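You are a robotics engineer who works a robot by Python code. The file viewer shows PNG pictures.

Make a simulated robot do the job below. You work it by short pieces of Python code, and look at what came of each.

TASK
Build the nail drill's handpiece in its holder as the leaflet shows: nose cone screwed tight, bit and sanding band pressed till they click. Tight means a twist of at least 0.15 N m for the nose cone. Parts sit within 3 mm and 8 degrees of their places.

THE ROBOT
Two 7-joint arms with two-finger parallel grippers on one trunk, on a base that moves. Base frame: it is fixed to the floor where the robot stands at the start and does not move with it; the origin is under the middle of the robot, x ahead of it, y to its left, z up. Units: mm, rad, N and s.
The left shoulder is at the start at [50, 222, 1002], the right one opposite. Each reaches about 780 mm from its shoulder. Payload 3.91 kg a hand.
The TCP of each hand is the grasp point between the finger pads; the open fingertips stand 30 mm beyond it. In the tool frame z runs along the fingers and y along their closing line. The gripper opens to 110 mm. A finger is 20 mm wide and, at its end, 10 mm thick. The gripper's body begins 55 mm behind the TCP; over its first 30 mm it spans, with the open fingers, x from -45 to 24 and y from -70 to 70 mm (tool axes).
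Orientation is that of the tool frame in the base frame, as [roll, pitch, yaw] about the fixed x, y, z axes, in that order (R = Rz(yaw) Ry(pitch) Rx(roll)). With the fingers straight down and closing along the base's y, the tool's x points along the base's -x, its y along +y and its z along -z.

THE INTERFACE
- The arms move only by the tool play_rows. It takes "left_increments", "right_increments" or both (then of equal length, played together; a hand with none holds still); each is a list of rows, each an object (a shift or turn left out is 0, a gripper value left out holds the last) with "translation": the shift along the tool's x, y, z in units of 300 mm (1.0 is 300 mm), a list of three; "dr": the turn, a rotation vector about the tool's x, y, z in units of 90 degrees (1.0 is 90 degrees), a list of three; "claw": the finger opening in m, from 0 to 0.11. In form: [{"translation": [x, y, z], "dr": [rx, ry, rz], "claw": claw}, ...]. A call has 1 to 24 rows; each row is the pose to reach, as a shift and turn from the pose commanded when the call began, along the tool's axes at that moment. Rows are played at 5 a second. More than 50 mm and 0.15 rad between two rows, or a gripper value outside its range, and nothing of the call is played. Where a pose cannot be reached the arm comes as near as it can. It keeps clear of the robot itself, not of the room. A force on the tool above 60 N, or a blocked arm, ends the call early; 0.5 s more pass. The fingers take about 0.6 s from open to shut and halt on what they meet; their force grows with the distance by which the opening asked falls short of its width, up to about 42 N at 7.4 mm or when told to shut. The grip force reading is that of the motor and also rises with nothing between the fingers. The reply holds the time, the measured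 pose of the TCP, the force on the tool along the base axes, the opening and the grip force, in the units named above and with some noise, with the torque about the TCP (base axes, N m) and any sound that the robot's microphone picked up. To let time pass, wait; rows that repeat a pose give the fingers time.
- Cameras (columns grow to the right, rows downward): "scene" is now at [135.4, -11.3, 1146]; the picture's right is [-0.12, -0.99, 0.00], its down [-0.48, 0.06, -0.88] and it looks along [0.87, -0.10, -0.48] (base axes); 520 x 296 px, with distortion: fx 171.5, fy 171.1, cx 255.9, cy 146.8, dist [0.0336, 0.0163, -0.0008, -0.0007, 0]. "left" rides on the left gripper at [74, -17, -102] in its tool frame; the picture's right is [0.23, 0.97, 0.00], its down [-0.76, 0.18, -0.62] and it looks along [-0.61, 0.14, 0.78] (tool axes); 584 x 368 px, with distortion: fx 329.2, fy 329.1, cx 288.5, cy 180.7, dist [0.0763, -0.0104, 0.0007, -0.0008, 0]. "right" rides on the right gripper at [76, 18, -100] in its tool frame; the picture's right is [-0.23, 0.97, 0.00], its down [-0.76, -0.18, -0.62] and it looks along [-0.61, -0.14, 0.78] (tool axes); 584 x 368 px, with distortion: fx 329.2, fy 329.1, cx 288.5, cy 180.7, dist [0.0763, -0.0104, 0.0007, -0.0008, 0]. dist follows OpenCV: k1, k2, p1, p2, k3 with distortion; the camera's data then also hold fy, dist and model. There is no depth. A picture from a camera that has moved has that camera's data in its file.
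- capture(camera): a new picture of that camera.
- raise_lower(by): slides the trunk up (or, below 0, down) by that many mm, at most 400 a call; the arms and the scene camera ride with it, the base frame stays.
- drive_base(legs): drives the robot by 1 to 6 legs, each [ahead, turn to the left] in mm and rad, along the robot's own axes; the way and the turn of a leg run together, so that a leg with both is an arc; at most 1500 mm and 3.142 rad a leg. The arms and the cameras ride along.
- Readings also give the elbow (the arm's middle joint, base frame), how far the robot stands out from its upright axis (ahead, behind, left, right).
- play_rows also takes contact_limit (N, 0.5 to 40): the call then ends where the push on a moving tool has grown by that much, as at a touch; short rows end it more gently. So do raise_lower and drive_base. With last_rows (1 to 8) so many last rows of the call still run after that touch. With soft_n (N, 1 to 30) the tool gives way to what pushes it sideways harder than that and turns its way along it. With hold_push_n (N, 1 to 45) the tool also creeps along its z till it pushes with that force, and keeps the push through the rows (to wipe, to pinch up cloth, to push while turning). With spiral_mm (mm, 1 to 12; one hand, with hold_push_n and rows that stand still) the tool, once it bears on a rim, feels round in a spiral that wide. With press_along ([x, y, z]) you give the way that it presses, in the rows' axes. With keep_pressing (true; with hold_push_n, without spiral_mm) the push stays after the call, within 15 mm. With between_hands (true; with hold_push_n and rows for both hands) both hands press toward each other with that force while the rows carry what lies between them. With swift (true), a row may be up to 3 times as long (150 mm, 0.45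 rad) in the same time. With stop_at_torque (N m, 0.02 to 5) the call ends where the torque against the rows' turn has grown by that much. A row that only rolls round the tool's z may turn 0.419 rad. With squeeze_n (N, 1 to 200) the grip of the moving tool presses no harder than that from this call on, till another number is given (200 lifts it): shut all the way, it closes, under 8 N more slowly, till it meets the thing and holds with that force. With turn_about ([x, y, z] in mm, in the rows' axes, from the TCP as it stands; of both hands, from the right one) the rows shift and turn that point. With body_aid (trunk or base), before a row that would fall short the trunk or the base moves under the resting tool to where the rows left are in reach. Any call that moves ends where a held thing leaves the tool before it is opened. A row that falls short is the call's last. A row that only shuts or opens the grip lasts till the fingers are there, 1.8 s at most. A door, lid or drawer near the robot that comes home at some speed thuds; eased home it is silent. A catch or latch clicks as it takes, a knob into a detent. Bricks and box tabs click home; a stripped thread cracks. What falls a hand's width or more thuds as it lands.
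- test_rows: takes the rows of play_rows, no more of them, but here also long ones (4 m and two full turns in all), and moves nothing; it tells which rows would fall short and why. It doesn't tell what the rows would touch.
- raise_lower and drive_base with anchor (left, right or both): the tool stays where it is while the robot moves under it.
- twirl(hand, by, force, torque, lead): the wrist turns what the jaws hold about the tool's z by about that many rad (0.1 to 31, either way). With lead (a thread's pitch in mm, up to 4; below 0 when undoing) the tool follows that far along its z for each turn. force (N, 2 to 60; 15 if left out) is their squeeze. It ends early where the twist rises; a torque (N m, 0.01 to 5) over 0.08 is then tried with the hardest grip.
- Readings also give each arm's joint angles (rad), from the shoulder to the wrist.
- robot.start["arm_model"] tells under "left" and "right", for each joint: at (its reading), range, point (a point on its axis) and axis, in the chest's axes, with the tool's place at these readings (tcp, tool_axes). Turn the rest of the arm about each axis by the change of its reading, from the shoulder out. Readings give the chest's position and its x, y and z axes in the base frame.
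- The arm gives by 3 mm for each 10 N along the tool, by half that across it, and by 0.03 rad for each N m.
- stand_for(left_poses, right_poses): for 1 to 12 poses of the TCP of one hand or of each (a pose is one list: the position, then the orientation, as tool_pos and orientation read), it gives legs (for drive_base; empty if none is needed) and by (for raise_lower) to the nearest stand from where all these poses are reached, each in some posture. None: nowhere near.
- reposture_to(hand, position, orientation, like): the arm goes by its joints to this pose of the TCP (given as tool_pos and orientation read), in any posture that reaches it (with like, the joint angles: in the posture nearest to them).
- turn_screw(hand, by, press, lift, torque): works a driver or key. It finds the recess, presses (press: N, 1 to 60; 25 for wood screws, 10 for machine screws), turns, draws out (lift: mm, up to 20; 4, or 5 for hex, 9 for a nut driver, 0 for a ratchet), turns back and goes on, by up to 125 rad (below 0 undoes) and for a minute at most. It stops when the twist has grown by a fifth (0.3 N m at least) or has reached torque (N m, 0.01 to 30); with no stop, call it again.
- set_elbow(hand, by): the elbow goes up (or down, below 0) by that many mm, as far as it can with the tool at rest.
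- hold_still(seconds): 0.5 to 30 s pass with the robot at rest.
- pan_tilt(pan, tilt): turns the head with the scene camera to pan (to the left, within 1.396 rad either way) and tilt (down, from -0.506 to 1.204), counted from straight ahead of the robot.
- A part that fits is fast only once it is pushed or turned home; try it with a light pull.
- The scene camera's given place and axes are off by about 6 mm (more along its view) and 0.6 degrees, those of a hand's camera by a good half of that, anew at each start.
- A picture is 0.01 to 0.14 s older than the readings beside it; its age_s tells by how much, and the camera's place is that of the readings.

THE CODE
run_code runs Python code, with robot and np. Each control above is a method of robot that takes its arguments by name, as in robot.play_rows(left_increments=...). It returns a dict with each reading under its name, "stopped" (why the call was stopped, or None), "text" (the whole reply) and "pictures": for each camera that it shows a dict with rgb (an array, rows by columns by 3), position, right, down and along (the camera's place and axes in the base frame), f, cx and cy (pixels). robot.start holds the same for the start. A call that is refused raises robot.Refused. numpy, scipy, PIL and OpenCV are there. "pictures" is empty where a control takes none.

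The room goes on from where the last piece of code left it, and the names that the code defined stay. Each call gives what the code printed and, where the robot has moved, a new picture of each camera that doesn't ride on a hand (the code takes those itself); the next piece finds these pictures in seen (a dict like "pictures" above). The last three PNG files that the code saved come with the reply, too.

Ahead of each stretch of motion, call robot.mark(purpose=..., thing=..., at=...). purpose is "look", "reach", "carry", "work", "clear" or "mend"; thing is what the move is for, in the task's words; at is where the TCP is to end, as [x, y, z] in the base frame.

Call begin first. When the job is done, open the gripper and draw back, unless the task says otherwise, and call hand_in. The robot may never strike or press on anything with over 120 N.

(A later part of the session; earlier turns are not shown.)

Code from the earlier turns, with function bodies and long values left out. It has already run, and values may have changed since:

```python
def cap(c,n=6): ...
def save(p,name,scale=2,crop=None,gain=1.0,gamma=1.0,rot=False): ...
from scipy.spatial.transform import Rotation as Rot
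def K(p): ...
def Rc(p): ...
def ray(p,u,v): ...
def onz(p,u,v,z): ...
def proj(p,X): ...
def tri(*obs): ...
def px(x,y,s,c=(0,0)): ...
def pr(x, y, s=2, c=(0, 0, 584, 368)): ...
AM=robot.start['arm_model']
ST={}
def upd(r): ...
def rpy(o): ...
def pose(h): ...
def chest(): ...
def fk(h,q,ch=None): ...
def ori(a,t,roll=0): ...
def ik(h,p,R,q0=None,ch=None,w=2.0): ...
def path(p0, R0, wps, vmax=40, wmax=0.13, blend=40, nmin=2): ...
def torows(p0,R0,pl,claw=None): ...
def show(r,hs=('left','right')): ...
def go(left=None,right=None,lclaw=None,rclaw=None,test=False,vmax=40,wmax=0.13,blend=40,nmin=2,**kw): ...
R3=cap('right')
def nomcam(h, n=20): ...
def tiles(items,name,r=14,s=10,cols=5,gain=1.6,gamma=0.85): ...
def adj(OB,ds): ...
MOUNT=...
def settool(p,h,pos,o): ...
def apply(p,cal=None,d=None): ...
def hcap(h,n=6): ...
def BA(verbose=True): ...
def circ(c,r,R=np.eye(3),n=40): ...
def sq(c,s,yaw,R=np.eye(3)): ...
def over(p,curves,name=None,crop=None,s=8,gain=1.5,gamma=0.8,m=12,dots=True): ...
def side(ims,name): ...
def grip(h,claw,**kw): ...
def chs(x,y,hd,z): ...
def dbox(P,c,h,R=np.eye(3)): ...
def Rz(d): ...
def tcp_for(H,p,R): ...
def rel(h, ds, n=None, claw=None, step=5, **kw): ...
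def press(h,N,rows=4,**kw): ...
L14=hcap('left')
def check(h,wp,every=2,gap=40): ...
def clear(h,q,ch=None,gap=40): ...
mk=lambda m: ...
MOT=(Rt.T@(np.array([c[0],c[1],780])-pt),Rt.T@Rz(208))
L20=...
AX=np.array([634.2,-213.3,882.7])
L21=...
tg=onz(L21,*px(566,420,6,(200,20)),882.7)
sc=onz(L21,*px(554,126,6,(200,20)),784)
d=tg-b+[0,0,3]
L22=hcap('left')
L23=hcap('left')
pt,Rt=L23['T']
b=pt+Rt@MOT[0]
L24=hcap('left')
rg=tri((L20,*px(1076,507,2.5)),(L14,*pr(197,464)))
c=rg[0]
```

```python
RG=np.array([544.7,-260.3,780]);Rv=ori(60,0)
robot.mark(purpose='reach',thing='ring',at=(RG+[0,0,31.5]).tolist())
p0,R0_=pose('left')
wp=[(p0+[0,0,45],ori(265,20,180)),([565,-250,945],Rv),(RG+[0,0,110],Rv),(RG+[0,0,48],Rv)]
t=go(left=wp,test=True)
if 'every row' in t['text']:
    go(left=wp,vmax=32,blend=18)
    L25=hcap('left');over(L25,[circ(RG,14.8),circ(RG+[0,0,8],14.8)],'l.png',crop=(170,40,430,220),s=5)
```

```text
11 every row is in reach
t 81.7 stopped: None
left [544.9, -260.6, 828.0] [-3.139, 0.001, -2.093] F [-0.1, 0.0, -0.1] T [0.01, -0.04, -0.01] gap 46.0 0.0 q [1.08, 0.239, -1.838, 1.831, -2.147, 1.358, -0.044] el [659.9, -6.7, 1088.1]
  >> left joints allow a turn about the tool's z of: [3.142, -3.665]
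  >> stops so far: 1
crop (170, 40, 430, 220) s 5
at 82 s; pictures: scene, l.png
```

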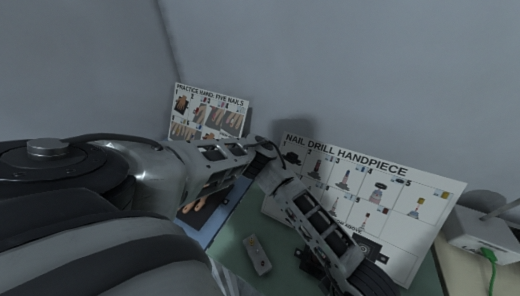

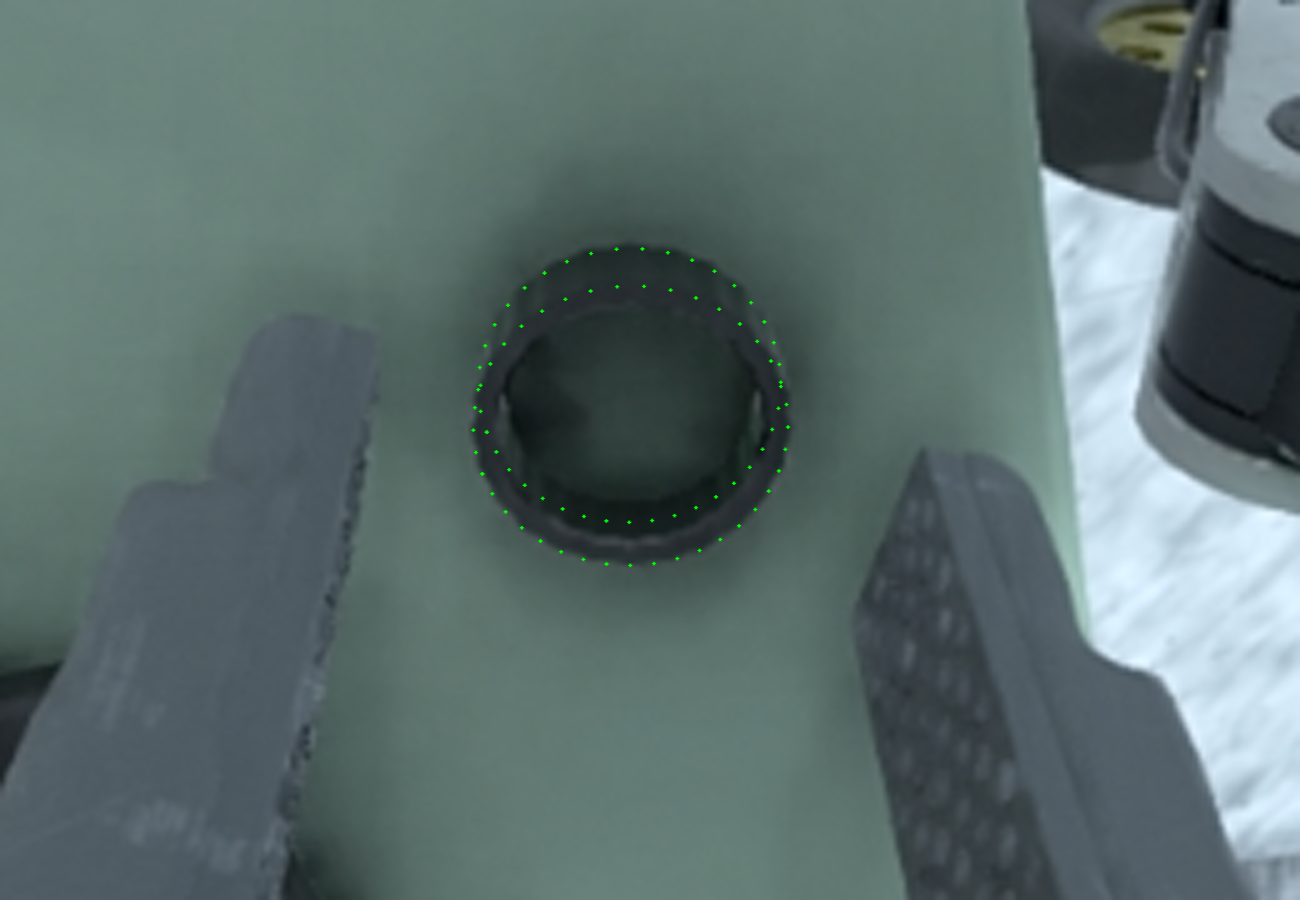

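```python
r=rel('left',[[0,0,-16.5]],contact_limit=4)
grip('left',0,squeeze_n=14)
L26=hcap('left');over(L26,[circ(RG,14.8),circ(RG+[0,0,8],14.8)],'l.png',crop=(220,70,380,200),s=8)
```

```text
t 82.9 stopped: None
left [546.2, -260.0, 809.6] [-3.138, 0.0, -2.093] F [-0.7, -0.2, -0.2] T [0.01, -0.01, 0.0] gap 46.0 0.1 q [1.052, 0.229, -1.855, 1.782, -2.171, 1.323, -0.059] el [652.5, -6.4, 1079.2]
  >> left joints allow a turn about the tool's z of: [3.316, -3.665]
  >> stops so far: 1
t 84.5 stopped: None
left [546.1, -259.9, 809.7] [-3.138, 0.0, -2.093] F [-0.4, -0.6, 1.0] T [0.0, 0.0, -0.02] gap 28.8 11.1 q [1.052, 0.23, -1.855, 1.784, -2.171, 1.325, -0.059] el [652.5, -6.4, 1079.2]
  >> left_mean force: [0.14, -0.1, 0.14]
  >> right_mean force: [0.07, -0.25, -0.08]
  >> left joints allow a turn about the tool's z of: [3.316, -3.665]
  >> stops so far: 1
crop (220, 70, 380, 200) s 8
at 85 s; pictures: scene, l.png
```

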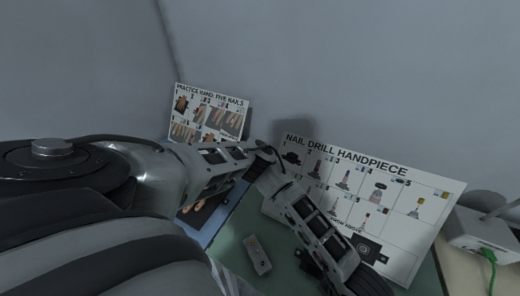

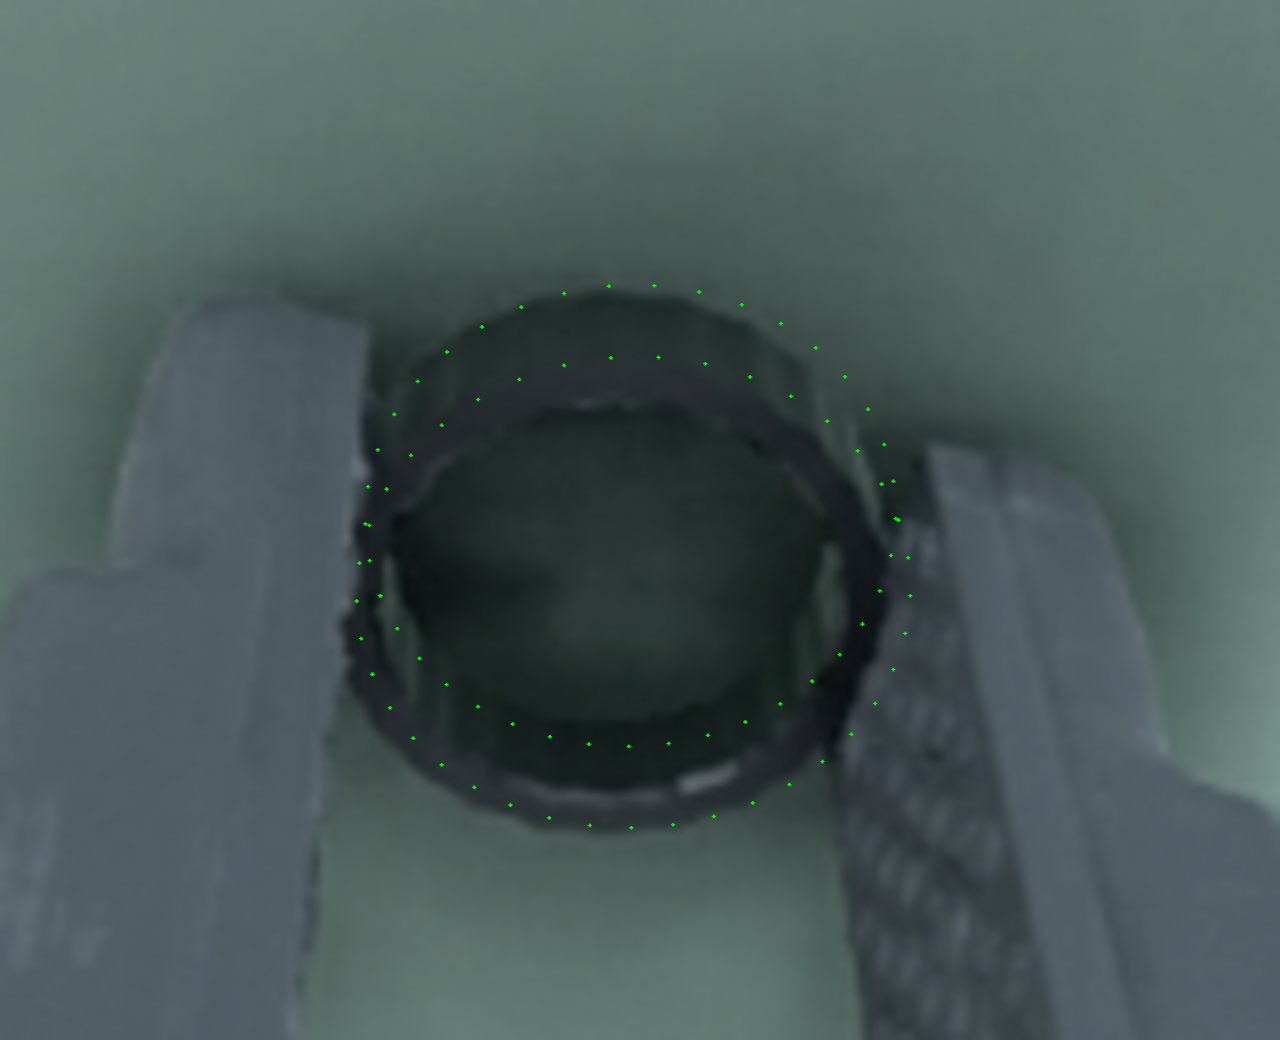

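```python
pt,Rt=L26['T'];c=RG+[0,0,8]+onz(L26,*px(613,598,8,(220,70)),788)-onz(L26,*px(633,592,8,(220,70)),788)
RING=(Rt.T@(c-[0,0,8]-pt),Rt.T@Rz(60));print(RING)
pi_,Ri=tcp_for(RING,AX,Rz(60))
robot.mark(purpose='carry',thing='ring',at=(pi_-[0,0,16]).tolist())
p0,R0_=pose('left')
wp=[(p0+[4,2,115],Ri),(pi_+[-40,-21,48],Ri),(pi_+[0,0,44],Ri),(pi_+[0,0,30],Ri)]
go(left=wp,vmax=28,blend=14)
L27=hcap('left');pt,Rt=L27['T'];b=pt+Rt@RING[0];print(b)
over(L27,[circ(AX,12),circ(AX-[0,0,16],14),circ(AX+[0,0,11],9.6),circ(AX+[0,0,21],2),circ(b+[0,0,8],14.8)],'l.png',crop=(230,10,380,190),s=7)
```

```text
(array([-0.106,  0.117, 30.034]), array([[-1.   , -0.002,  0.001],
       [-0.002,  1.   , -0.004],
       [-0.001, -0.004, -1.   ]]))
t 87.1 stopped: None
left [634.1, -213.2, 942.9] [-3.139, 0.0, -2.093] F [0.3, 0.1, 0.3] T [0.01, 0.01, 0.03] gap 28.8 11.0 q [1.3, 0.517, -1.625, 1.99, -1.866, 1.496, -0.272] el [685.3, 68.4, 1160.3]
  >> left joints allow a turn about the tool's z of: [2.793, -3.491]
  >> stops so far: 1
[ 634.041 -213.552  912.845]
crop (230, 10, 380, 190) s 7
at 87 s; pictures: scene, l.png
```

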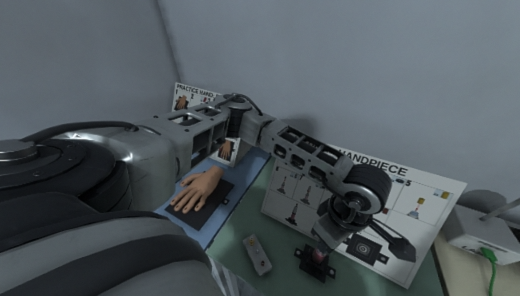

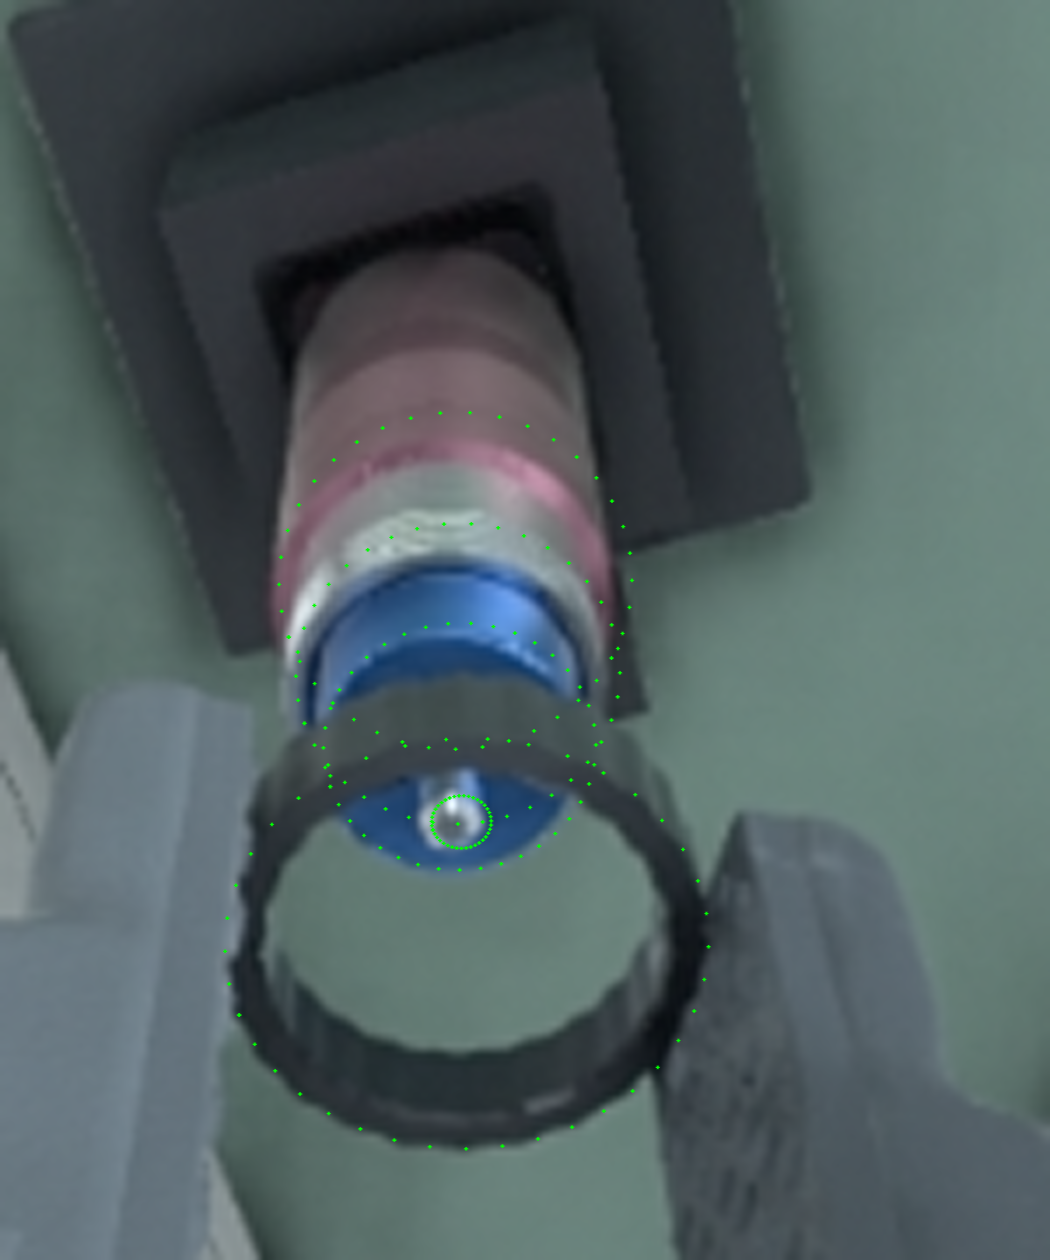

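```python
r=rel('left',[[0.7,0,-5],[0.7,0,-48]],contact_limit=3)
L28=hcap('left');pt,Rt=L28['T'];b=pt+Rt@RING[0];print(b)
over(L28,[circ(AX,12),circ(AX+[0,0,11.5],9.6),circ(AX+[0,0,21],2),circ(b+[0,0,8],14.8)],'l.png',crop=(220,50,390,230),s=7)
```

```text
t 89.5 stopped: stopped in row 9 (left hand): the force on the tool changed by as much as was asked; the commanded pose now lies on the row's line, as far along as the tool got
left [633.7, -215.7, 913.6] [-3.138, 0.0, -2.093] F [0.1, 0.3, 0.4] T [0.0, -0.01, -0.01] gap 28.8 11.4 q [1.248, 0.503, -1.663, 1.95, -1.93, 1.449, -0.281] el [681.9, 66.9, 1140.9]
  >> left joints allow a turn about the tool's z of: [2.793, -3.665]
  >> stops so far: 1
  >> stopped in row 9 (left hand): the force on the tool changed by as much as was asked; the commanded pose now lies on the row's line, as far along as the tool got
[ 633.55  -215.865  883.264]
crop (220, 50, 390, 230) s 7
at 89 s; pictures: scene, l.png
```

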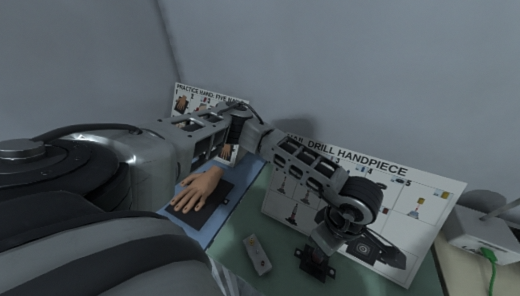

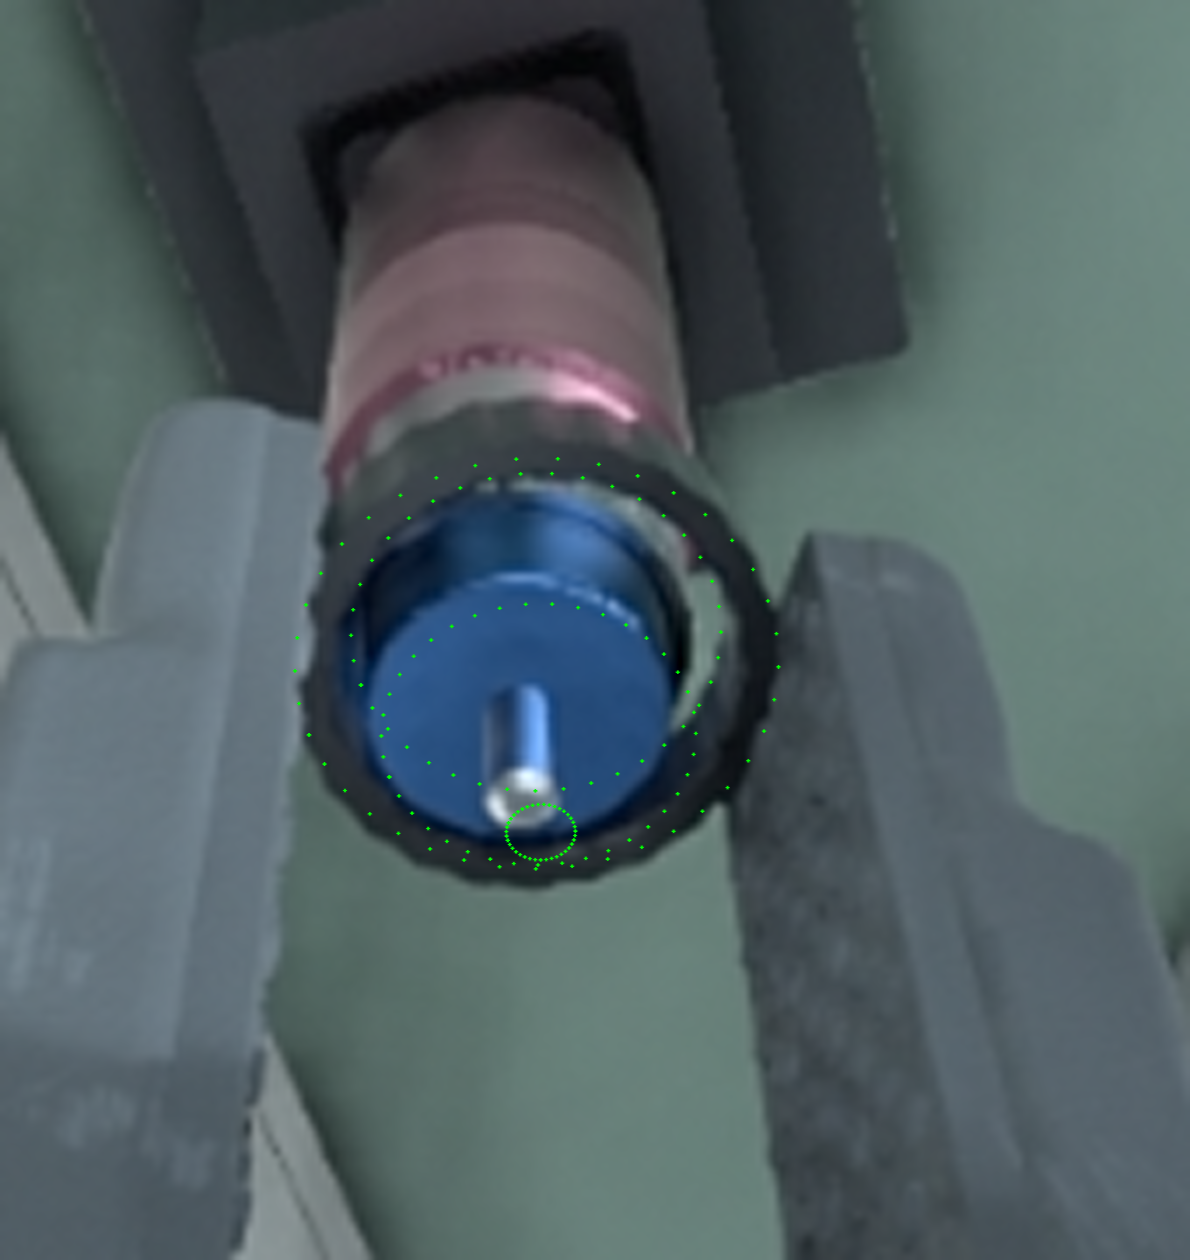

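```python
r=rel('left',[[0.8,0.5,2]])
L29=hcap('left');pt,Rt=L29['T'];b=pt+Rt@RING[0];print(b)
over(L29,[circ(AX,12),circ(AX+[0,0,11.5],9.6),circ(AX+[0,0,21],2),circ(b+[0,0,8],14.8)],'l.png',crop=(220,50,390,230),s=7)
```

```text
t 89.9 stopped: None
left [633.1, -215.1, 915.8] [-3.138, 0.0, -2.093] F [0.5, -0.3, 0.1] T [0.0, 0.0, 0.01] gap 28.8 11.8 q [1.251, 0.506, -1.662, 1.951, -1.925, 1.45, -0.284] el [682.7, 65.3, 1144.0]
  >> left joints allow a turn about the tool's z of: [2.793, -3.665]
  >> stops so far: 1
[ 632.401 -215.044  885.52 ]
crop (220, 50, 390, 230) s 7
at 90 s; pictures: scene, l.png
```

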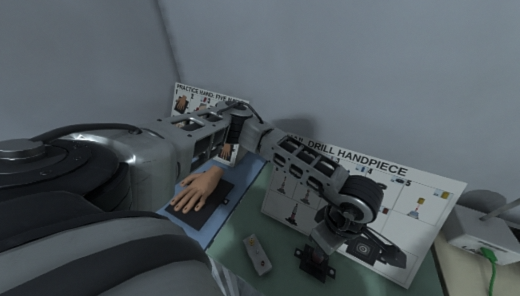

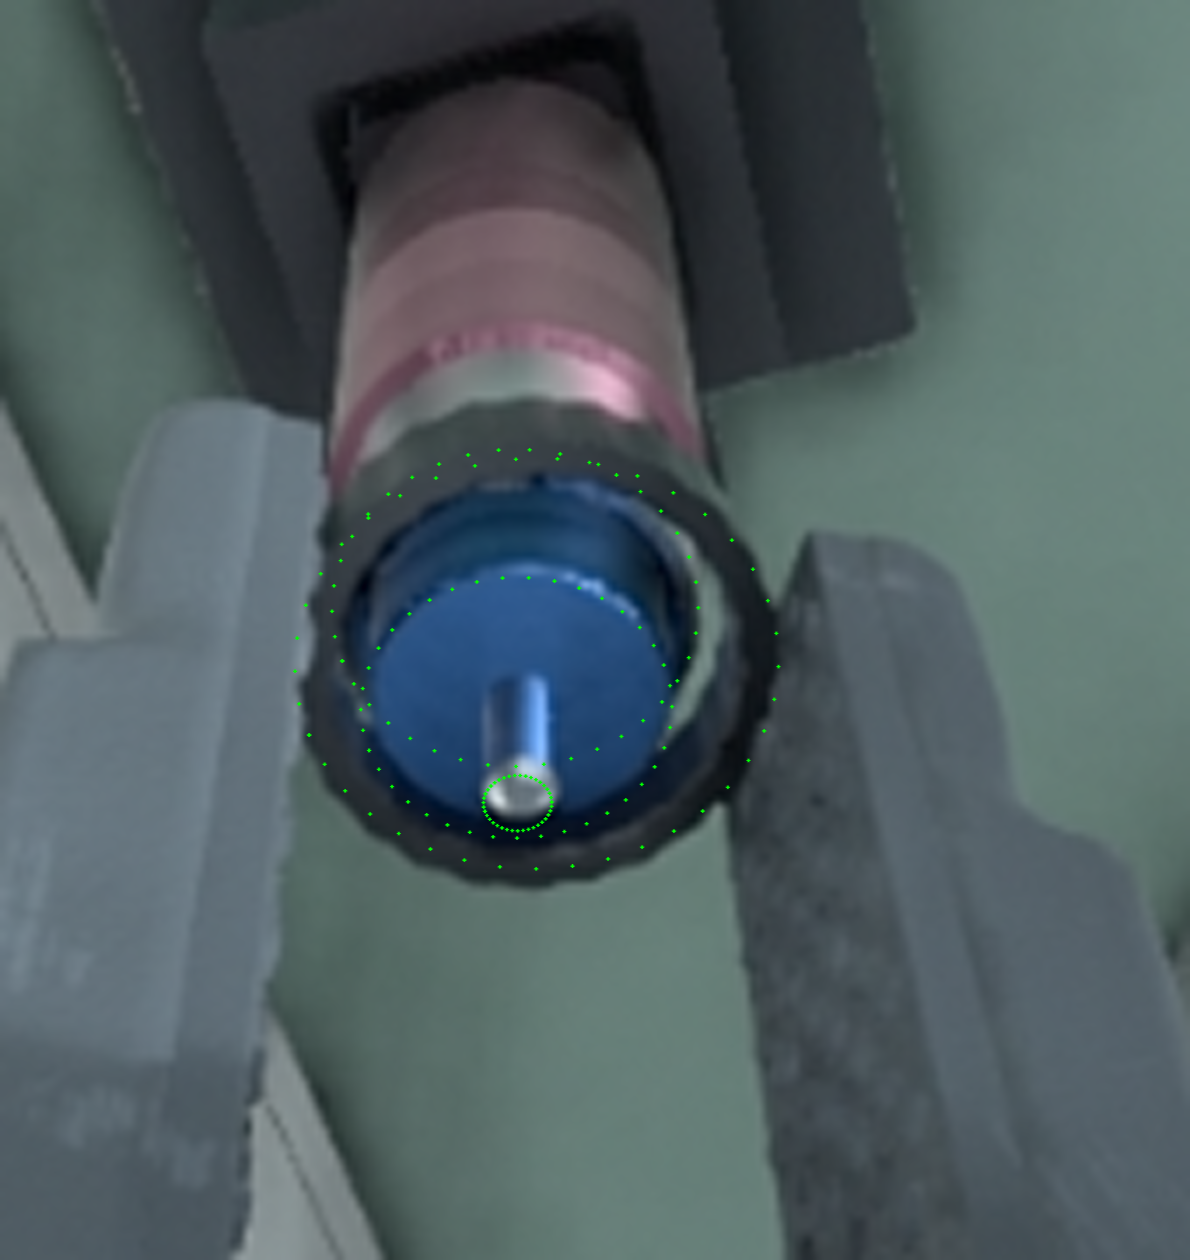

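```python
def intool(p,u,v,z):
    pt,Rt=p['T'];return Rt.T@(onz(p,u,v,z)-pt)
for p,uv,c in((L27,(452,822),(230,10)),(L28,(521,804),(220,50)),(L29,(520,795),(220,50))):
    print(p['read'][0],p['raw'][0]-p['tool'][1]@MOUNT['left'][0],[intool(p,*px(*uv,7,c),z) for z in(903,904,905)])
print(onz(L24,*px(738,353,2.5),904))
for n in 'L21 L22 L23 L24 L25 L26'.split():
    p=globals()[n];print(n,p['read'][0]-(p['raw'][0]-p['tool'][1]@MOUNT['left'][0]))
print(fk('left',ST['left_joint angles'])[0])
```

```text
[ 634.1 -213.2  942.9] [ 633.915 -214.352  942.846] [array([-0.944, -0.352, 39.879]), array([-0.398, -0.497, 38.88 ]), array([ 0.149, -0.642, 37.88 ])]
[ 633.7 -215.7  913.6] [ 633.27  -216.279  912.846] [array([-1.437, -0.674, 10.299]), array([-0.737, -0.856,  9.3  ]), array([-0.037, -1.037,  8.302])]
[ 633.1 -215.1  915.8] [ 631.29  -215.162  915.184] [array([-2.396, -0.475, 12.553]), array([-1.701, -0.655, 11.554]), array([-1.007, -0.834, 10.555])]
[ 634.841 -212.615  904.   ]
L21 [-0.169  1.373 -0.455]
L22 [ 1.157  1.165 -0.774]
L23 [ 0.156 -0.244  0.554]
L24 [ 0.173 -0.158  0.535]
L25 [0.713 0.195 0.819]
L26 [ 0.738  1.022 -0.835]
[ 634.294 -214.448  914.137]
at 90 s; pictures: none, as the robot has not moved
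```

```python
r=rel('left',[[2,1.9,0],[2,1.9,-2],[2,1.9,-4],[2,1.9,-20]],step=4,contact_limit=2.5)
L30=hcap('left');pt,Rt=L30['T'];b=pt+Rt@RING[0];print(b)
over(L30,[circ(AX,12),circ(AX+[0,0,11.5],9.6),circ(AX+[0,0,21],2),circ(b+[0,0,8],14.8)],'l.png',crop=(220,50,390,230),s=7)
```

```text
t 91.3 stopped: stopped in row 5 (left hand): the force on the tool changed by as much as was asked; the commanded pose now lies on the row's line, as far along as the tool got
left [635.3, -214.2, 912.0] [-3.138, 0.0, -2.093] F [-0.8, 0.1, 1.0] T [-0.03, 0.01, -0.03] gap 28.8 11.6 q [1.248, 0.51, -1.663, 1.944, -1.929, 1.443, -0.293] el [682.2, 70.6, 1146.8]
  >> left joints allow a turn about the tool's z of: [2.793, -3.665]
  >> stops so far: 1
  >> stopped in row 5 (left hand): the force on the tool changed by as much as was asked; the commanded pose now lies on the row's line, as far along as the tool got
[ 635.575 -213.964  881.868]
crop (220, 50, 390, 230) s 7
at 91 s; pictures: scene, l.png
```

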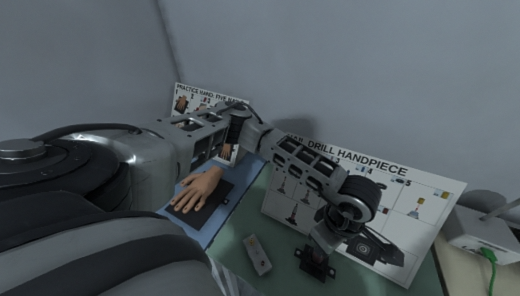

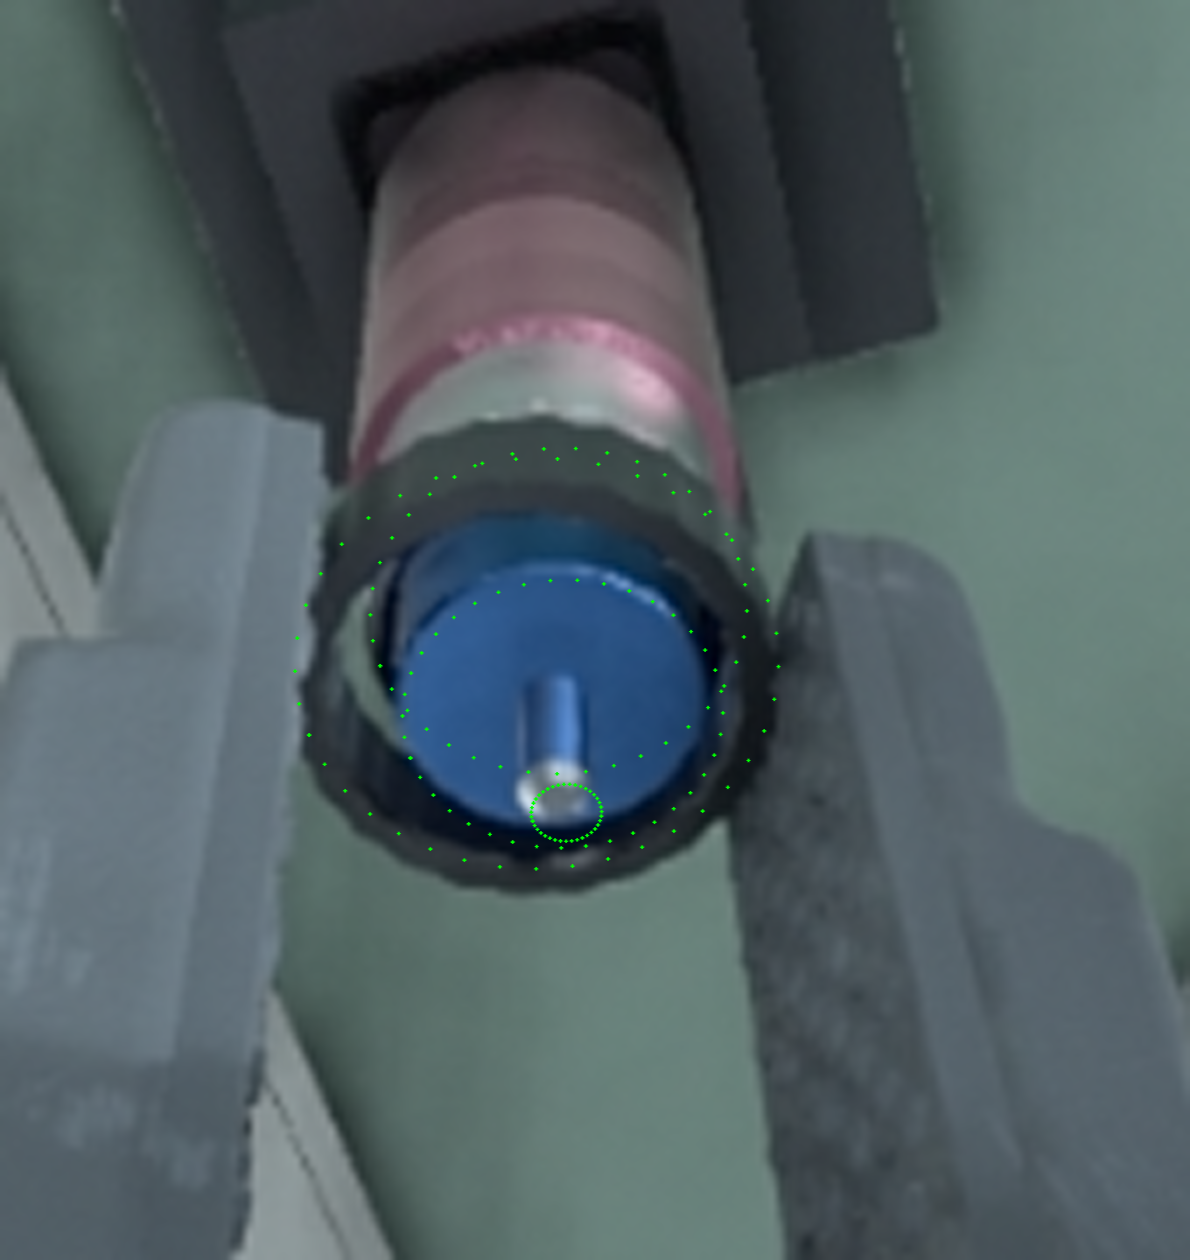

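```python
pt,Rt=L30['T'];b=pt+Rt@(RING[0]-[0,0,2.8]);print(b)
s=onz(L30,*px(554,796,7,(220,50)),b[2]+21);print(s,Rt.T@(s-b))
def stack(c): return [circ(c,12),circ(c-[0,0,14.5],14),circ(c-[0,0,14.5],12),circ(c+[0,0,11],9.6),circ(c+[0,0,21],2)]
i1=over(L30,stack(s-[0,0,21])+[circ(b,14.8),circ(b+[0,0,8],14.8)],s=7,m=5)
s2=onz(L24,*px(738,353,2.5),904.5)
i2=over(L24,stack(s2-[0,0,21]),s=7,m=5)
s3=onz(L27,*px(452,822,7,(230,10)),904.5)
i3=over(L27,stack(s3-[0,0,21]),s=7,m=5)
side([i1,i2,i3],'t.png')
```

```text
[ 635.569 -213.956  884.668]
[ 634.189 -215.972  905.668] [  2.46    0.125 -20.998]
crop (256, 85, 336, 182) s 7
crop (253, 102, 319, 167) s 7
crop (263, 64, 324, 138) s 7
offsets [   0  560 1022 1449]
at 91 s; pictures: t.png
```

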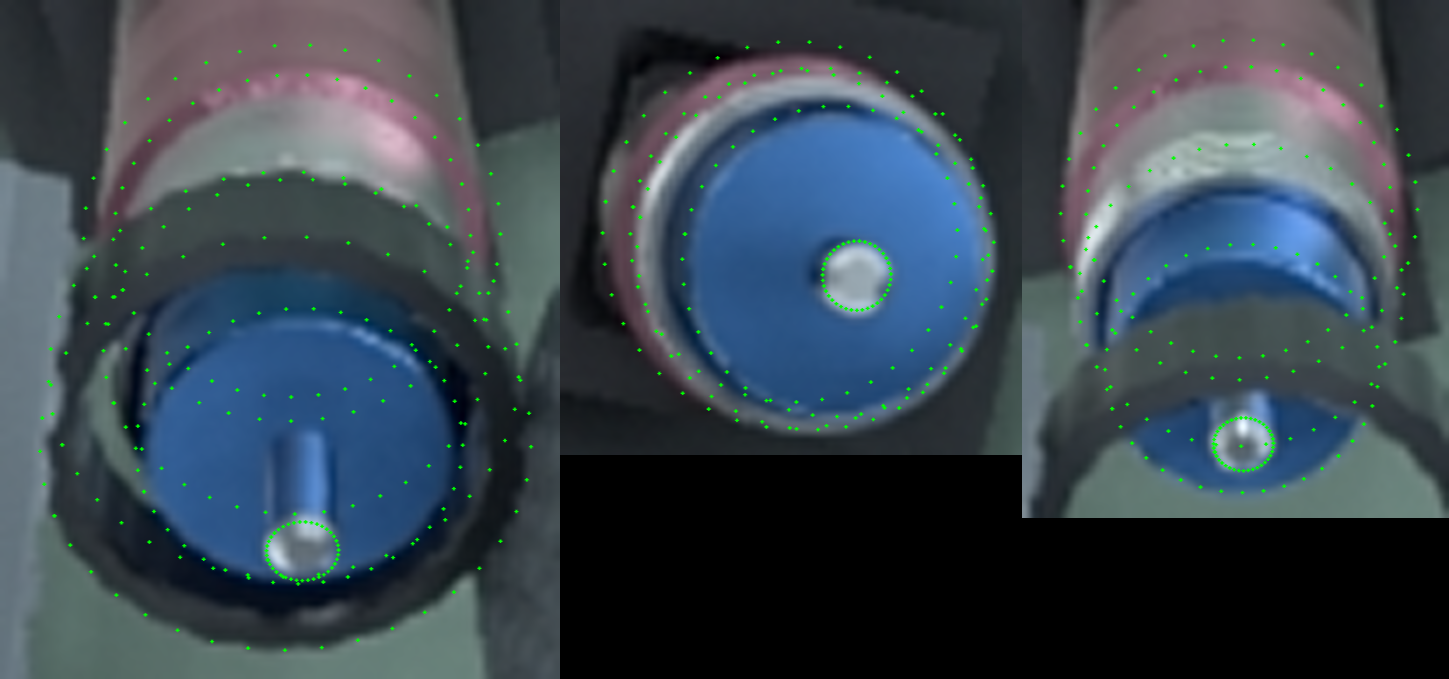

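```python
Rw=ori(70,90,90)
if Rw[0,0]<0: Rw=ori(70,90,-90)
pw=np.array([592,-330,920.]);print(Rw)
fake=dict(R3);fake['tool']=(pw,Rw);apply(fake);print(fake['position'],proj(fake,[[634,-213,z] for z in(814,870,920,1000)]),proj(fake,pw+Rw@np.array([10,0,30])))
q0=np.array(ST['right_joint angles']);sols=[]
rng=np.random.default_rng(0);lo,hi=np.array(AM['right']['range']).T
tl,Rl_,ptl=fk('left',ST['left_joint angles']);LP=np.array([tl,tl+Rl_@[0,0,-80],tl+Rl_@[80,-17,-110],ptl[5],(ptl[5]+ptl[3])/2])
for i in range(40):
    q,e=ik('right',pw,Rw,q0+rng.normal(0,.9,7))
    if e<1 and all(np.abs(q-s_).max()>.4 for s_ in sols):
        sols.append(q);T=[fk('right',q0+(q-q0)*u) for u in np.linspace(0,1,21)]
        P_=np.array([t[0] for t in T]);d=pw-P_[0];u=np.clip((P_-P_[0])@d/(d@d),0,1);dev=np.linalg.norm(P_-P_[0]-u[:,None]*d,axis=1).max()
        dl=min(np.linalg.norm(np.array([t[0],t[0]+t[1]@[0,0,-80],t[0]+t[1]@[80,17,-110],t[2][3],t[2][5]])[:,None]-LP,axis=2).min() for t in T[:-1])
        print(q.round(2),'elb',T[-1][2][3].round(),'dq',np.abs(q-q0).max().round(2),'dev',int(dev),'minz',int(P_[:,2].min()),'maxx',int(P_[:,0].max()),'left',int(dl))
print(robot.test_rows(right_increments=torows(*pose('right'),[(pw-Rw[:,2]*120,Rw),(pw,Rw)]))['text'])
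```

```text
[[ 0.94  -0.     0.342]
 [-0.342  0.     0.94 ]
 [-0.    -1.    -0.   ]]
[ 620.992 -448.526  904.191] [[462.804   7.16 ]
 [367.473  31.966]
 [290.795  50.981]
 [178.418  77.032]] [[285.078  97.772]]
[ 0.64  0.85 -1.41  1.64 -0.13  0.78 -0.72] elb [ 310. -633. 1065.] dq 2.53 dev 355 minz 920 maxx 671 left 50
[ 0.09  0.57 -0.55  1.64 -0.95  1.05 -0.16] elb [ 247. -548.  978.] dq 2.21 dev 249 minz 920 maxx 649 left 68
[ 0.19  0.67 -0.73  1.64  2.36 -0.95  2.88] elb [ 257. -576.  997.] dq 2.93 dev 355 minz 920 maxx 787 left 101
[-0.05  0.11 -0.03  1.64 -1.46  1.51  0.02] elb [ 251. -424.  935.] dq 2.72 dev 188 minz 920 maxx 627 left 76
[ 0.34  0.77 -0.98  1.64 -0.53  0.85 -0.43] elb [ 275. -605. 1024.] dq 2.1 dev 304 minz 920 maxx 663 left 59
[ 0.05 -0.36  0.46  1.64 -1.94  2.01 -0.05] elb [ 319. -310.  952.] dq 3.2 dev 164 minz 920 maxx 622 left 79
right hand would fall short: row 1, 2 (row 1: joint 1, 3 at its end (1 is at the shoulder); short by 78.0 mm and 0.593 rad; another posture of the arm reaches the last pose; with body_aid the robot looks for a place from which the rows are in reach)
at 91 s; pictures: scene
```

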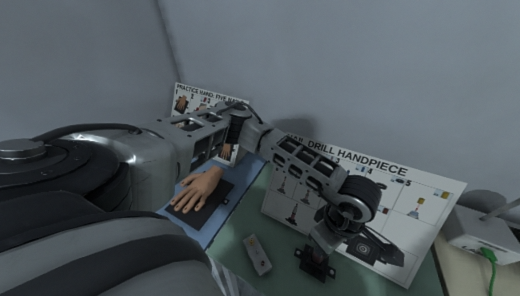

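```python
res=[]
for pv,a,t in [((560,-620,1000),30,85),((500,-600,980),45,80),((560,-700,1020),0,85),((480,-640,980),20,80),((520,-540,940),55,90),((450,-560,960),60,80)]:
  Rv_=ori(a,t,90)
  if (Rv_.T@Rw)[0,0]<0: Rv_=ori(a,t,-90)
  for seed in ([0,.3,0,1.6,-1.4,1.3,0],[0,.7,-.3,1.6,-1,.8,0],[0.2,.8,-.8,1.6,-.3,.7,-.5],[-.3,.4,.6,1.6,-1.6,1.2,0],[0,.4,.3,1.6,1.6,-1,2.5]):
    q,e=ik('right',np.array(pv),Rv_,seed)
    if e>1: continue
    T=[fk('right',q0+(q-q0)*u) for u in np.linspace(0,1,21)]
    P_=np.array([t_[0] for t_ in T]);d=np.array(pv)-P_[0];u=np.clip((P_-P_[0])@d/(d@d),0,1);dev=np.linalg.norm(P_-P_[0]-u[:,None]*d,axis=1).max()
    dl=min(np.linalg.norm(np.array([t_[0],t_[0]+t_[1]@[0,0,-80],t_[0]+t_[1]@[80,17,-110],t_[2][3],t_[2][5]])[:,None]-LP,axis=2).min() for t_ in T)
    res.append((pv,Rv_,q));print(len(res)-1,pv,q.round(2),'elb',T[-1][2][3].round(),'dev',int(dev),'minz',int(P_[:,2].min()),'x',int(P_[:,0].min()),int(P_[:,0].max()),'left',int(dl))
```

```text
0 (560, -620, 1000) [-0.16  0.47  0.52  1.72 -1.23  1.27  0.26] elb [ 188. -520.  972.] dev 157 minz 999 x 283 569 left 262
1 (560, -620, 1000) [-0.34  0.81  0.3   1.72 -0.82  0.95  0.04] elb [ 140. -583. 1035.] dev 182 minz 999 x 259 574 left 282
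2 (560, -620, 1000) [ 0.04  1.51 -0.74  1.72  0.46  0.81 -0.91] elb [ 177. -677. 1201.] dev 261 minz 999 x 246 615 left 323
3 (560, -620, 1000) [-0.12  0.42  0.56  1.72 -1.3   1.33  0.28] elb [ 200. -509.  964.] dev 153 minz 999 x 287 568 left 258
4 (560, -620, 1000) [-0.41  0.98  0.2   1.72  2.59 -0.83  3.  ] elb [ 133. -612. 1074.] dev 247 minz 999 x 313 620 left 290
5 (500, -600, 980) [-0.26  0.56  0.55  1.68 -1.14  1.53  0.15] elb [ 159. -534.  988.] dev 151 minz 979 x 284 520 left 266
6 (500, -600, 980) [-0.45  0.86  0.36  1.68 -0.8   1.24 -0.05] elb [ 121. -589. 1054.] dev 173 minz 979 x 260 526 left 283
7 (500, -600, 980) [ 0.11  1.58 -0.91  1.68  0.23  1.03 -0.83] elb [ 174. -678. 1220.] dev 260 minz 979 x 248 588 left 305
8 (500, -600, 980) [-0.23  0.51  0.58  1.68 -1.19  1.58  0.17] elb [ 168. -526.  981.] dev 149 minz 979 x 288 519 left 264
9 (500, -600, 980) [-0.51  0.97  0.3   1.68  2.47 -1.17  3.  ] elb [ 117. -606. 1079.] dev 250 minz 979 x 308 600 left 287
10 (560, -700, 1020) [-0.16  0.34  0.67  1.86 -1.57  0.94  0.51] elb [ 194. -486.  956.] dev 169 minz 1019 x 274 573 left 249
11 (560, -700, 1020) [-0.47  0.77  0.44  1.86 -1.01  0.44  0.28] elb [ 114. -568. 1038.] dev 199 minz 1019 x 243 575 left 276
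12 (560, -700, 1020) [-0.62  1.    0.36  1.86 -0.27  0.28 -0.31] elb [ 104. -608. 1095.] dev 218 minz 1019 x 225 573 left 286
13 (560, -700, 1020) [-0.13  0.31  0.7   1.86 -1.6   0.98  0.51] elb [ 203. -481.  952.] dev 167 minz 1019 x 276 573 left 247
14 (560, -700, 1020) [-0.59  0.95  0.38  1.86  2.68 -0.3   3.  ] elb [ 104. -600. 1083.] dev 239 minz 1019 x 294 571 left 284
15 (480, -640, 980) [-0.4   0.37  0.76  1.85 -1.27  1.28  0.26] elb [ 131. -476.  975.] dev 158 minz 979 x 275 503 left 247
16 (480, -640, 980) [-0.65  0.64  0.61  1.85 -0.92  0.96  0.07] elb [  76. -529. 1038.] dev 176 minz 979 x 252 505 left 263
17 (480, -640, 980) [ 0.24  1.73 -1.27  1.85  0.86  0.91 -1.29] elb [ 160. -672. 1261.] dev 285 minz 979 x 247 597 left 329
18 (480, -640, 980) [-0.38  0.35  0.78  1.85 -1.29  1.31  0.27] elb [ 136. -473.  971.] dev 157 minz 979 x 277 502 left 246
19 (480, -640, 980) [-0.81  0.83  0.54  1.85  2.52 -0.8   3.  ] elb [  62. -565. 1087.] dev 238 minz 979 x 292 529 left 272
20 (520, -540, 940) [-0.17  0.47  0.34  1.54 -1.07  1.6  -0.04] elb [ 187. -516.  970.] dev 128 minz 939 x 307 548 left 261
21 (520, -540, 940) [-0.24  0.8   0.02  1.54 -0.7   1.33 -0.26] elb [ 159. -584. 1026.] dev 153 minz 940 x 288 561 left 269
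22 (520, -540, 940) [-0.    1.2  -0.65  1.54 -0.12  1.16 -0.68] elb [ 184. -655. 1113.] dev 206 minz 939 x 279 595 left 257
23 (520, -540, 940) [-0.13  0.38  0.43  1.54 -1.18  1.7   0.  ] elb [ 203. -496.  958.] dev 123 minz 940 x 313 546 left 253
24 (520, -540, 940) [-0.22  0.63  0.18  1.54  2.25 -1.46  3.  ] elb [ 168. -550.  996.] dev 241 minz 939 x 353 664 left 273
25 (450, -560, 960) [-0.35  0.58  0.51  1.68 -1.08  1.73  0.02] elb [ 139. -532.  996.] dev 145 minz 959 x 290 484 left 266
26 (450, -560, 960) [-0.53  0.89  0.31  1.68 -0.78  1.45 -0.19] elb [ 110. -590. 1065.] dev 166 minz 959 x 265 495 left 282
27 (450, -560, 960) [ 0.05  1.56 -0.92  1.68  0.03  1.19 -0.85] elb [ 174. -677. 1212.] dev 245 minz 959 x 254 562 left 272
28 (450, -560, 960) [-0.32  0.54  0.54  1.68 -1.12  1.77  0.04] elb [ 147. -524.  988.] dev 143 minz 959 x 293 483 left 263
29 (450, -560, 960) [-0.49  0.82  0.35  1.68  2.29 -1.5   3.  ] elb [ 113. -577. 1048.] dev 241 minz 959 x 317 601 left 279
at 91 s; pictures: none, as the robot has not moved
```

```python
pv,Rv_,q=res[21]
robot.mark(purpose='look',thing='ring on the handpiece',at=pw.tolist())
r=upd(robot.reposture_to(hand='right',position=list(map(float,pv)),orientation=Rot.from_matrix(Rv_).as_euler('xyz').tolist(),like=q.tolist()));show(r)
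R5=hcap('right')
t=go(right=[(pw,Rw)],test=True)
if not r['stopped'] and 'every row' in t['text']:
    go(right=[(pw,Rw)],rclaw=10,vmax=35)
    R6=hcap('right');L31=hcap('left')
    save(R5,'r0.png',2);save(R6,'r.png',2.5)
```

```text
t 95.7 stopped: None
left [635.4, -214.2, 912.1] [-3.138, 0.0, -2.093] F [-0.1, 0.4, 0.5] T [-0.04, 0.0, -0.01] gap 28.8 11.0 q [1.248, 0.51, -1.663, 1.944, -1.93, 1.443, -0.293] el [681.3, 69.1, 1143.8]
right [520.1, -539.3, 940.1] [-1.568, 0.002, -0.611] F [0.0, 0.1, 0.6] T [0.04, 0.0, -0.01] gap 110.2 0.0 q [-0.239, 0.803, 0.007, 1.532, -0.691, 1.33, -0.267] el [160.7, -587.8, 1021.9]
  >> stops so far: 1
8 every row is in reach
t 97.9 stopped: None
right [592.6, -331.8, 918.6] [-1.575, -0.005, -0.348] F [0.1, -0.9, 0.3] T [0.0, -0.02, 0.01] gap 9.2 0.0 q [0.07, 0.522, -0.482, 1.63, -1.019, 1.103, -0.134] el [249.2, -535.9, 971.3]
  >> right joints allow a turn about the tool's z of: [4.363, -2.967]
  >> stops so far: 1
at 98 s; pictures: scene, r0.png, r.png
```

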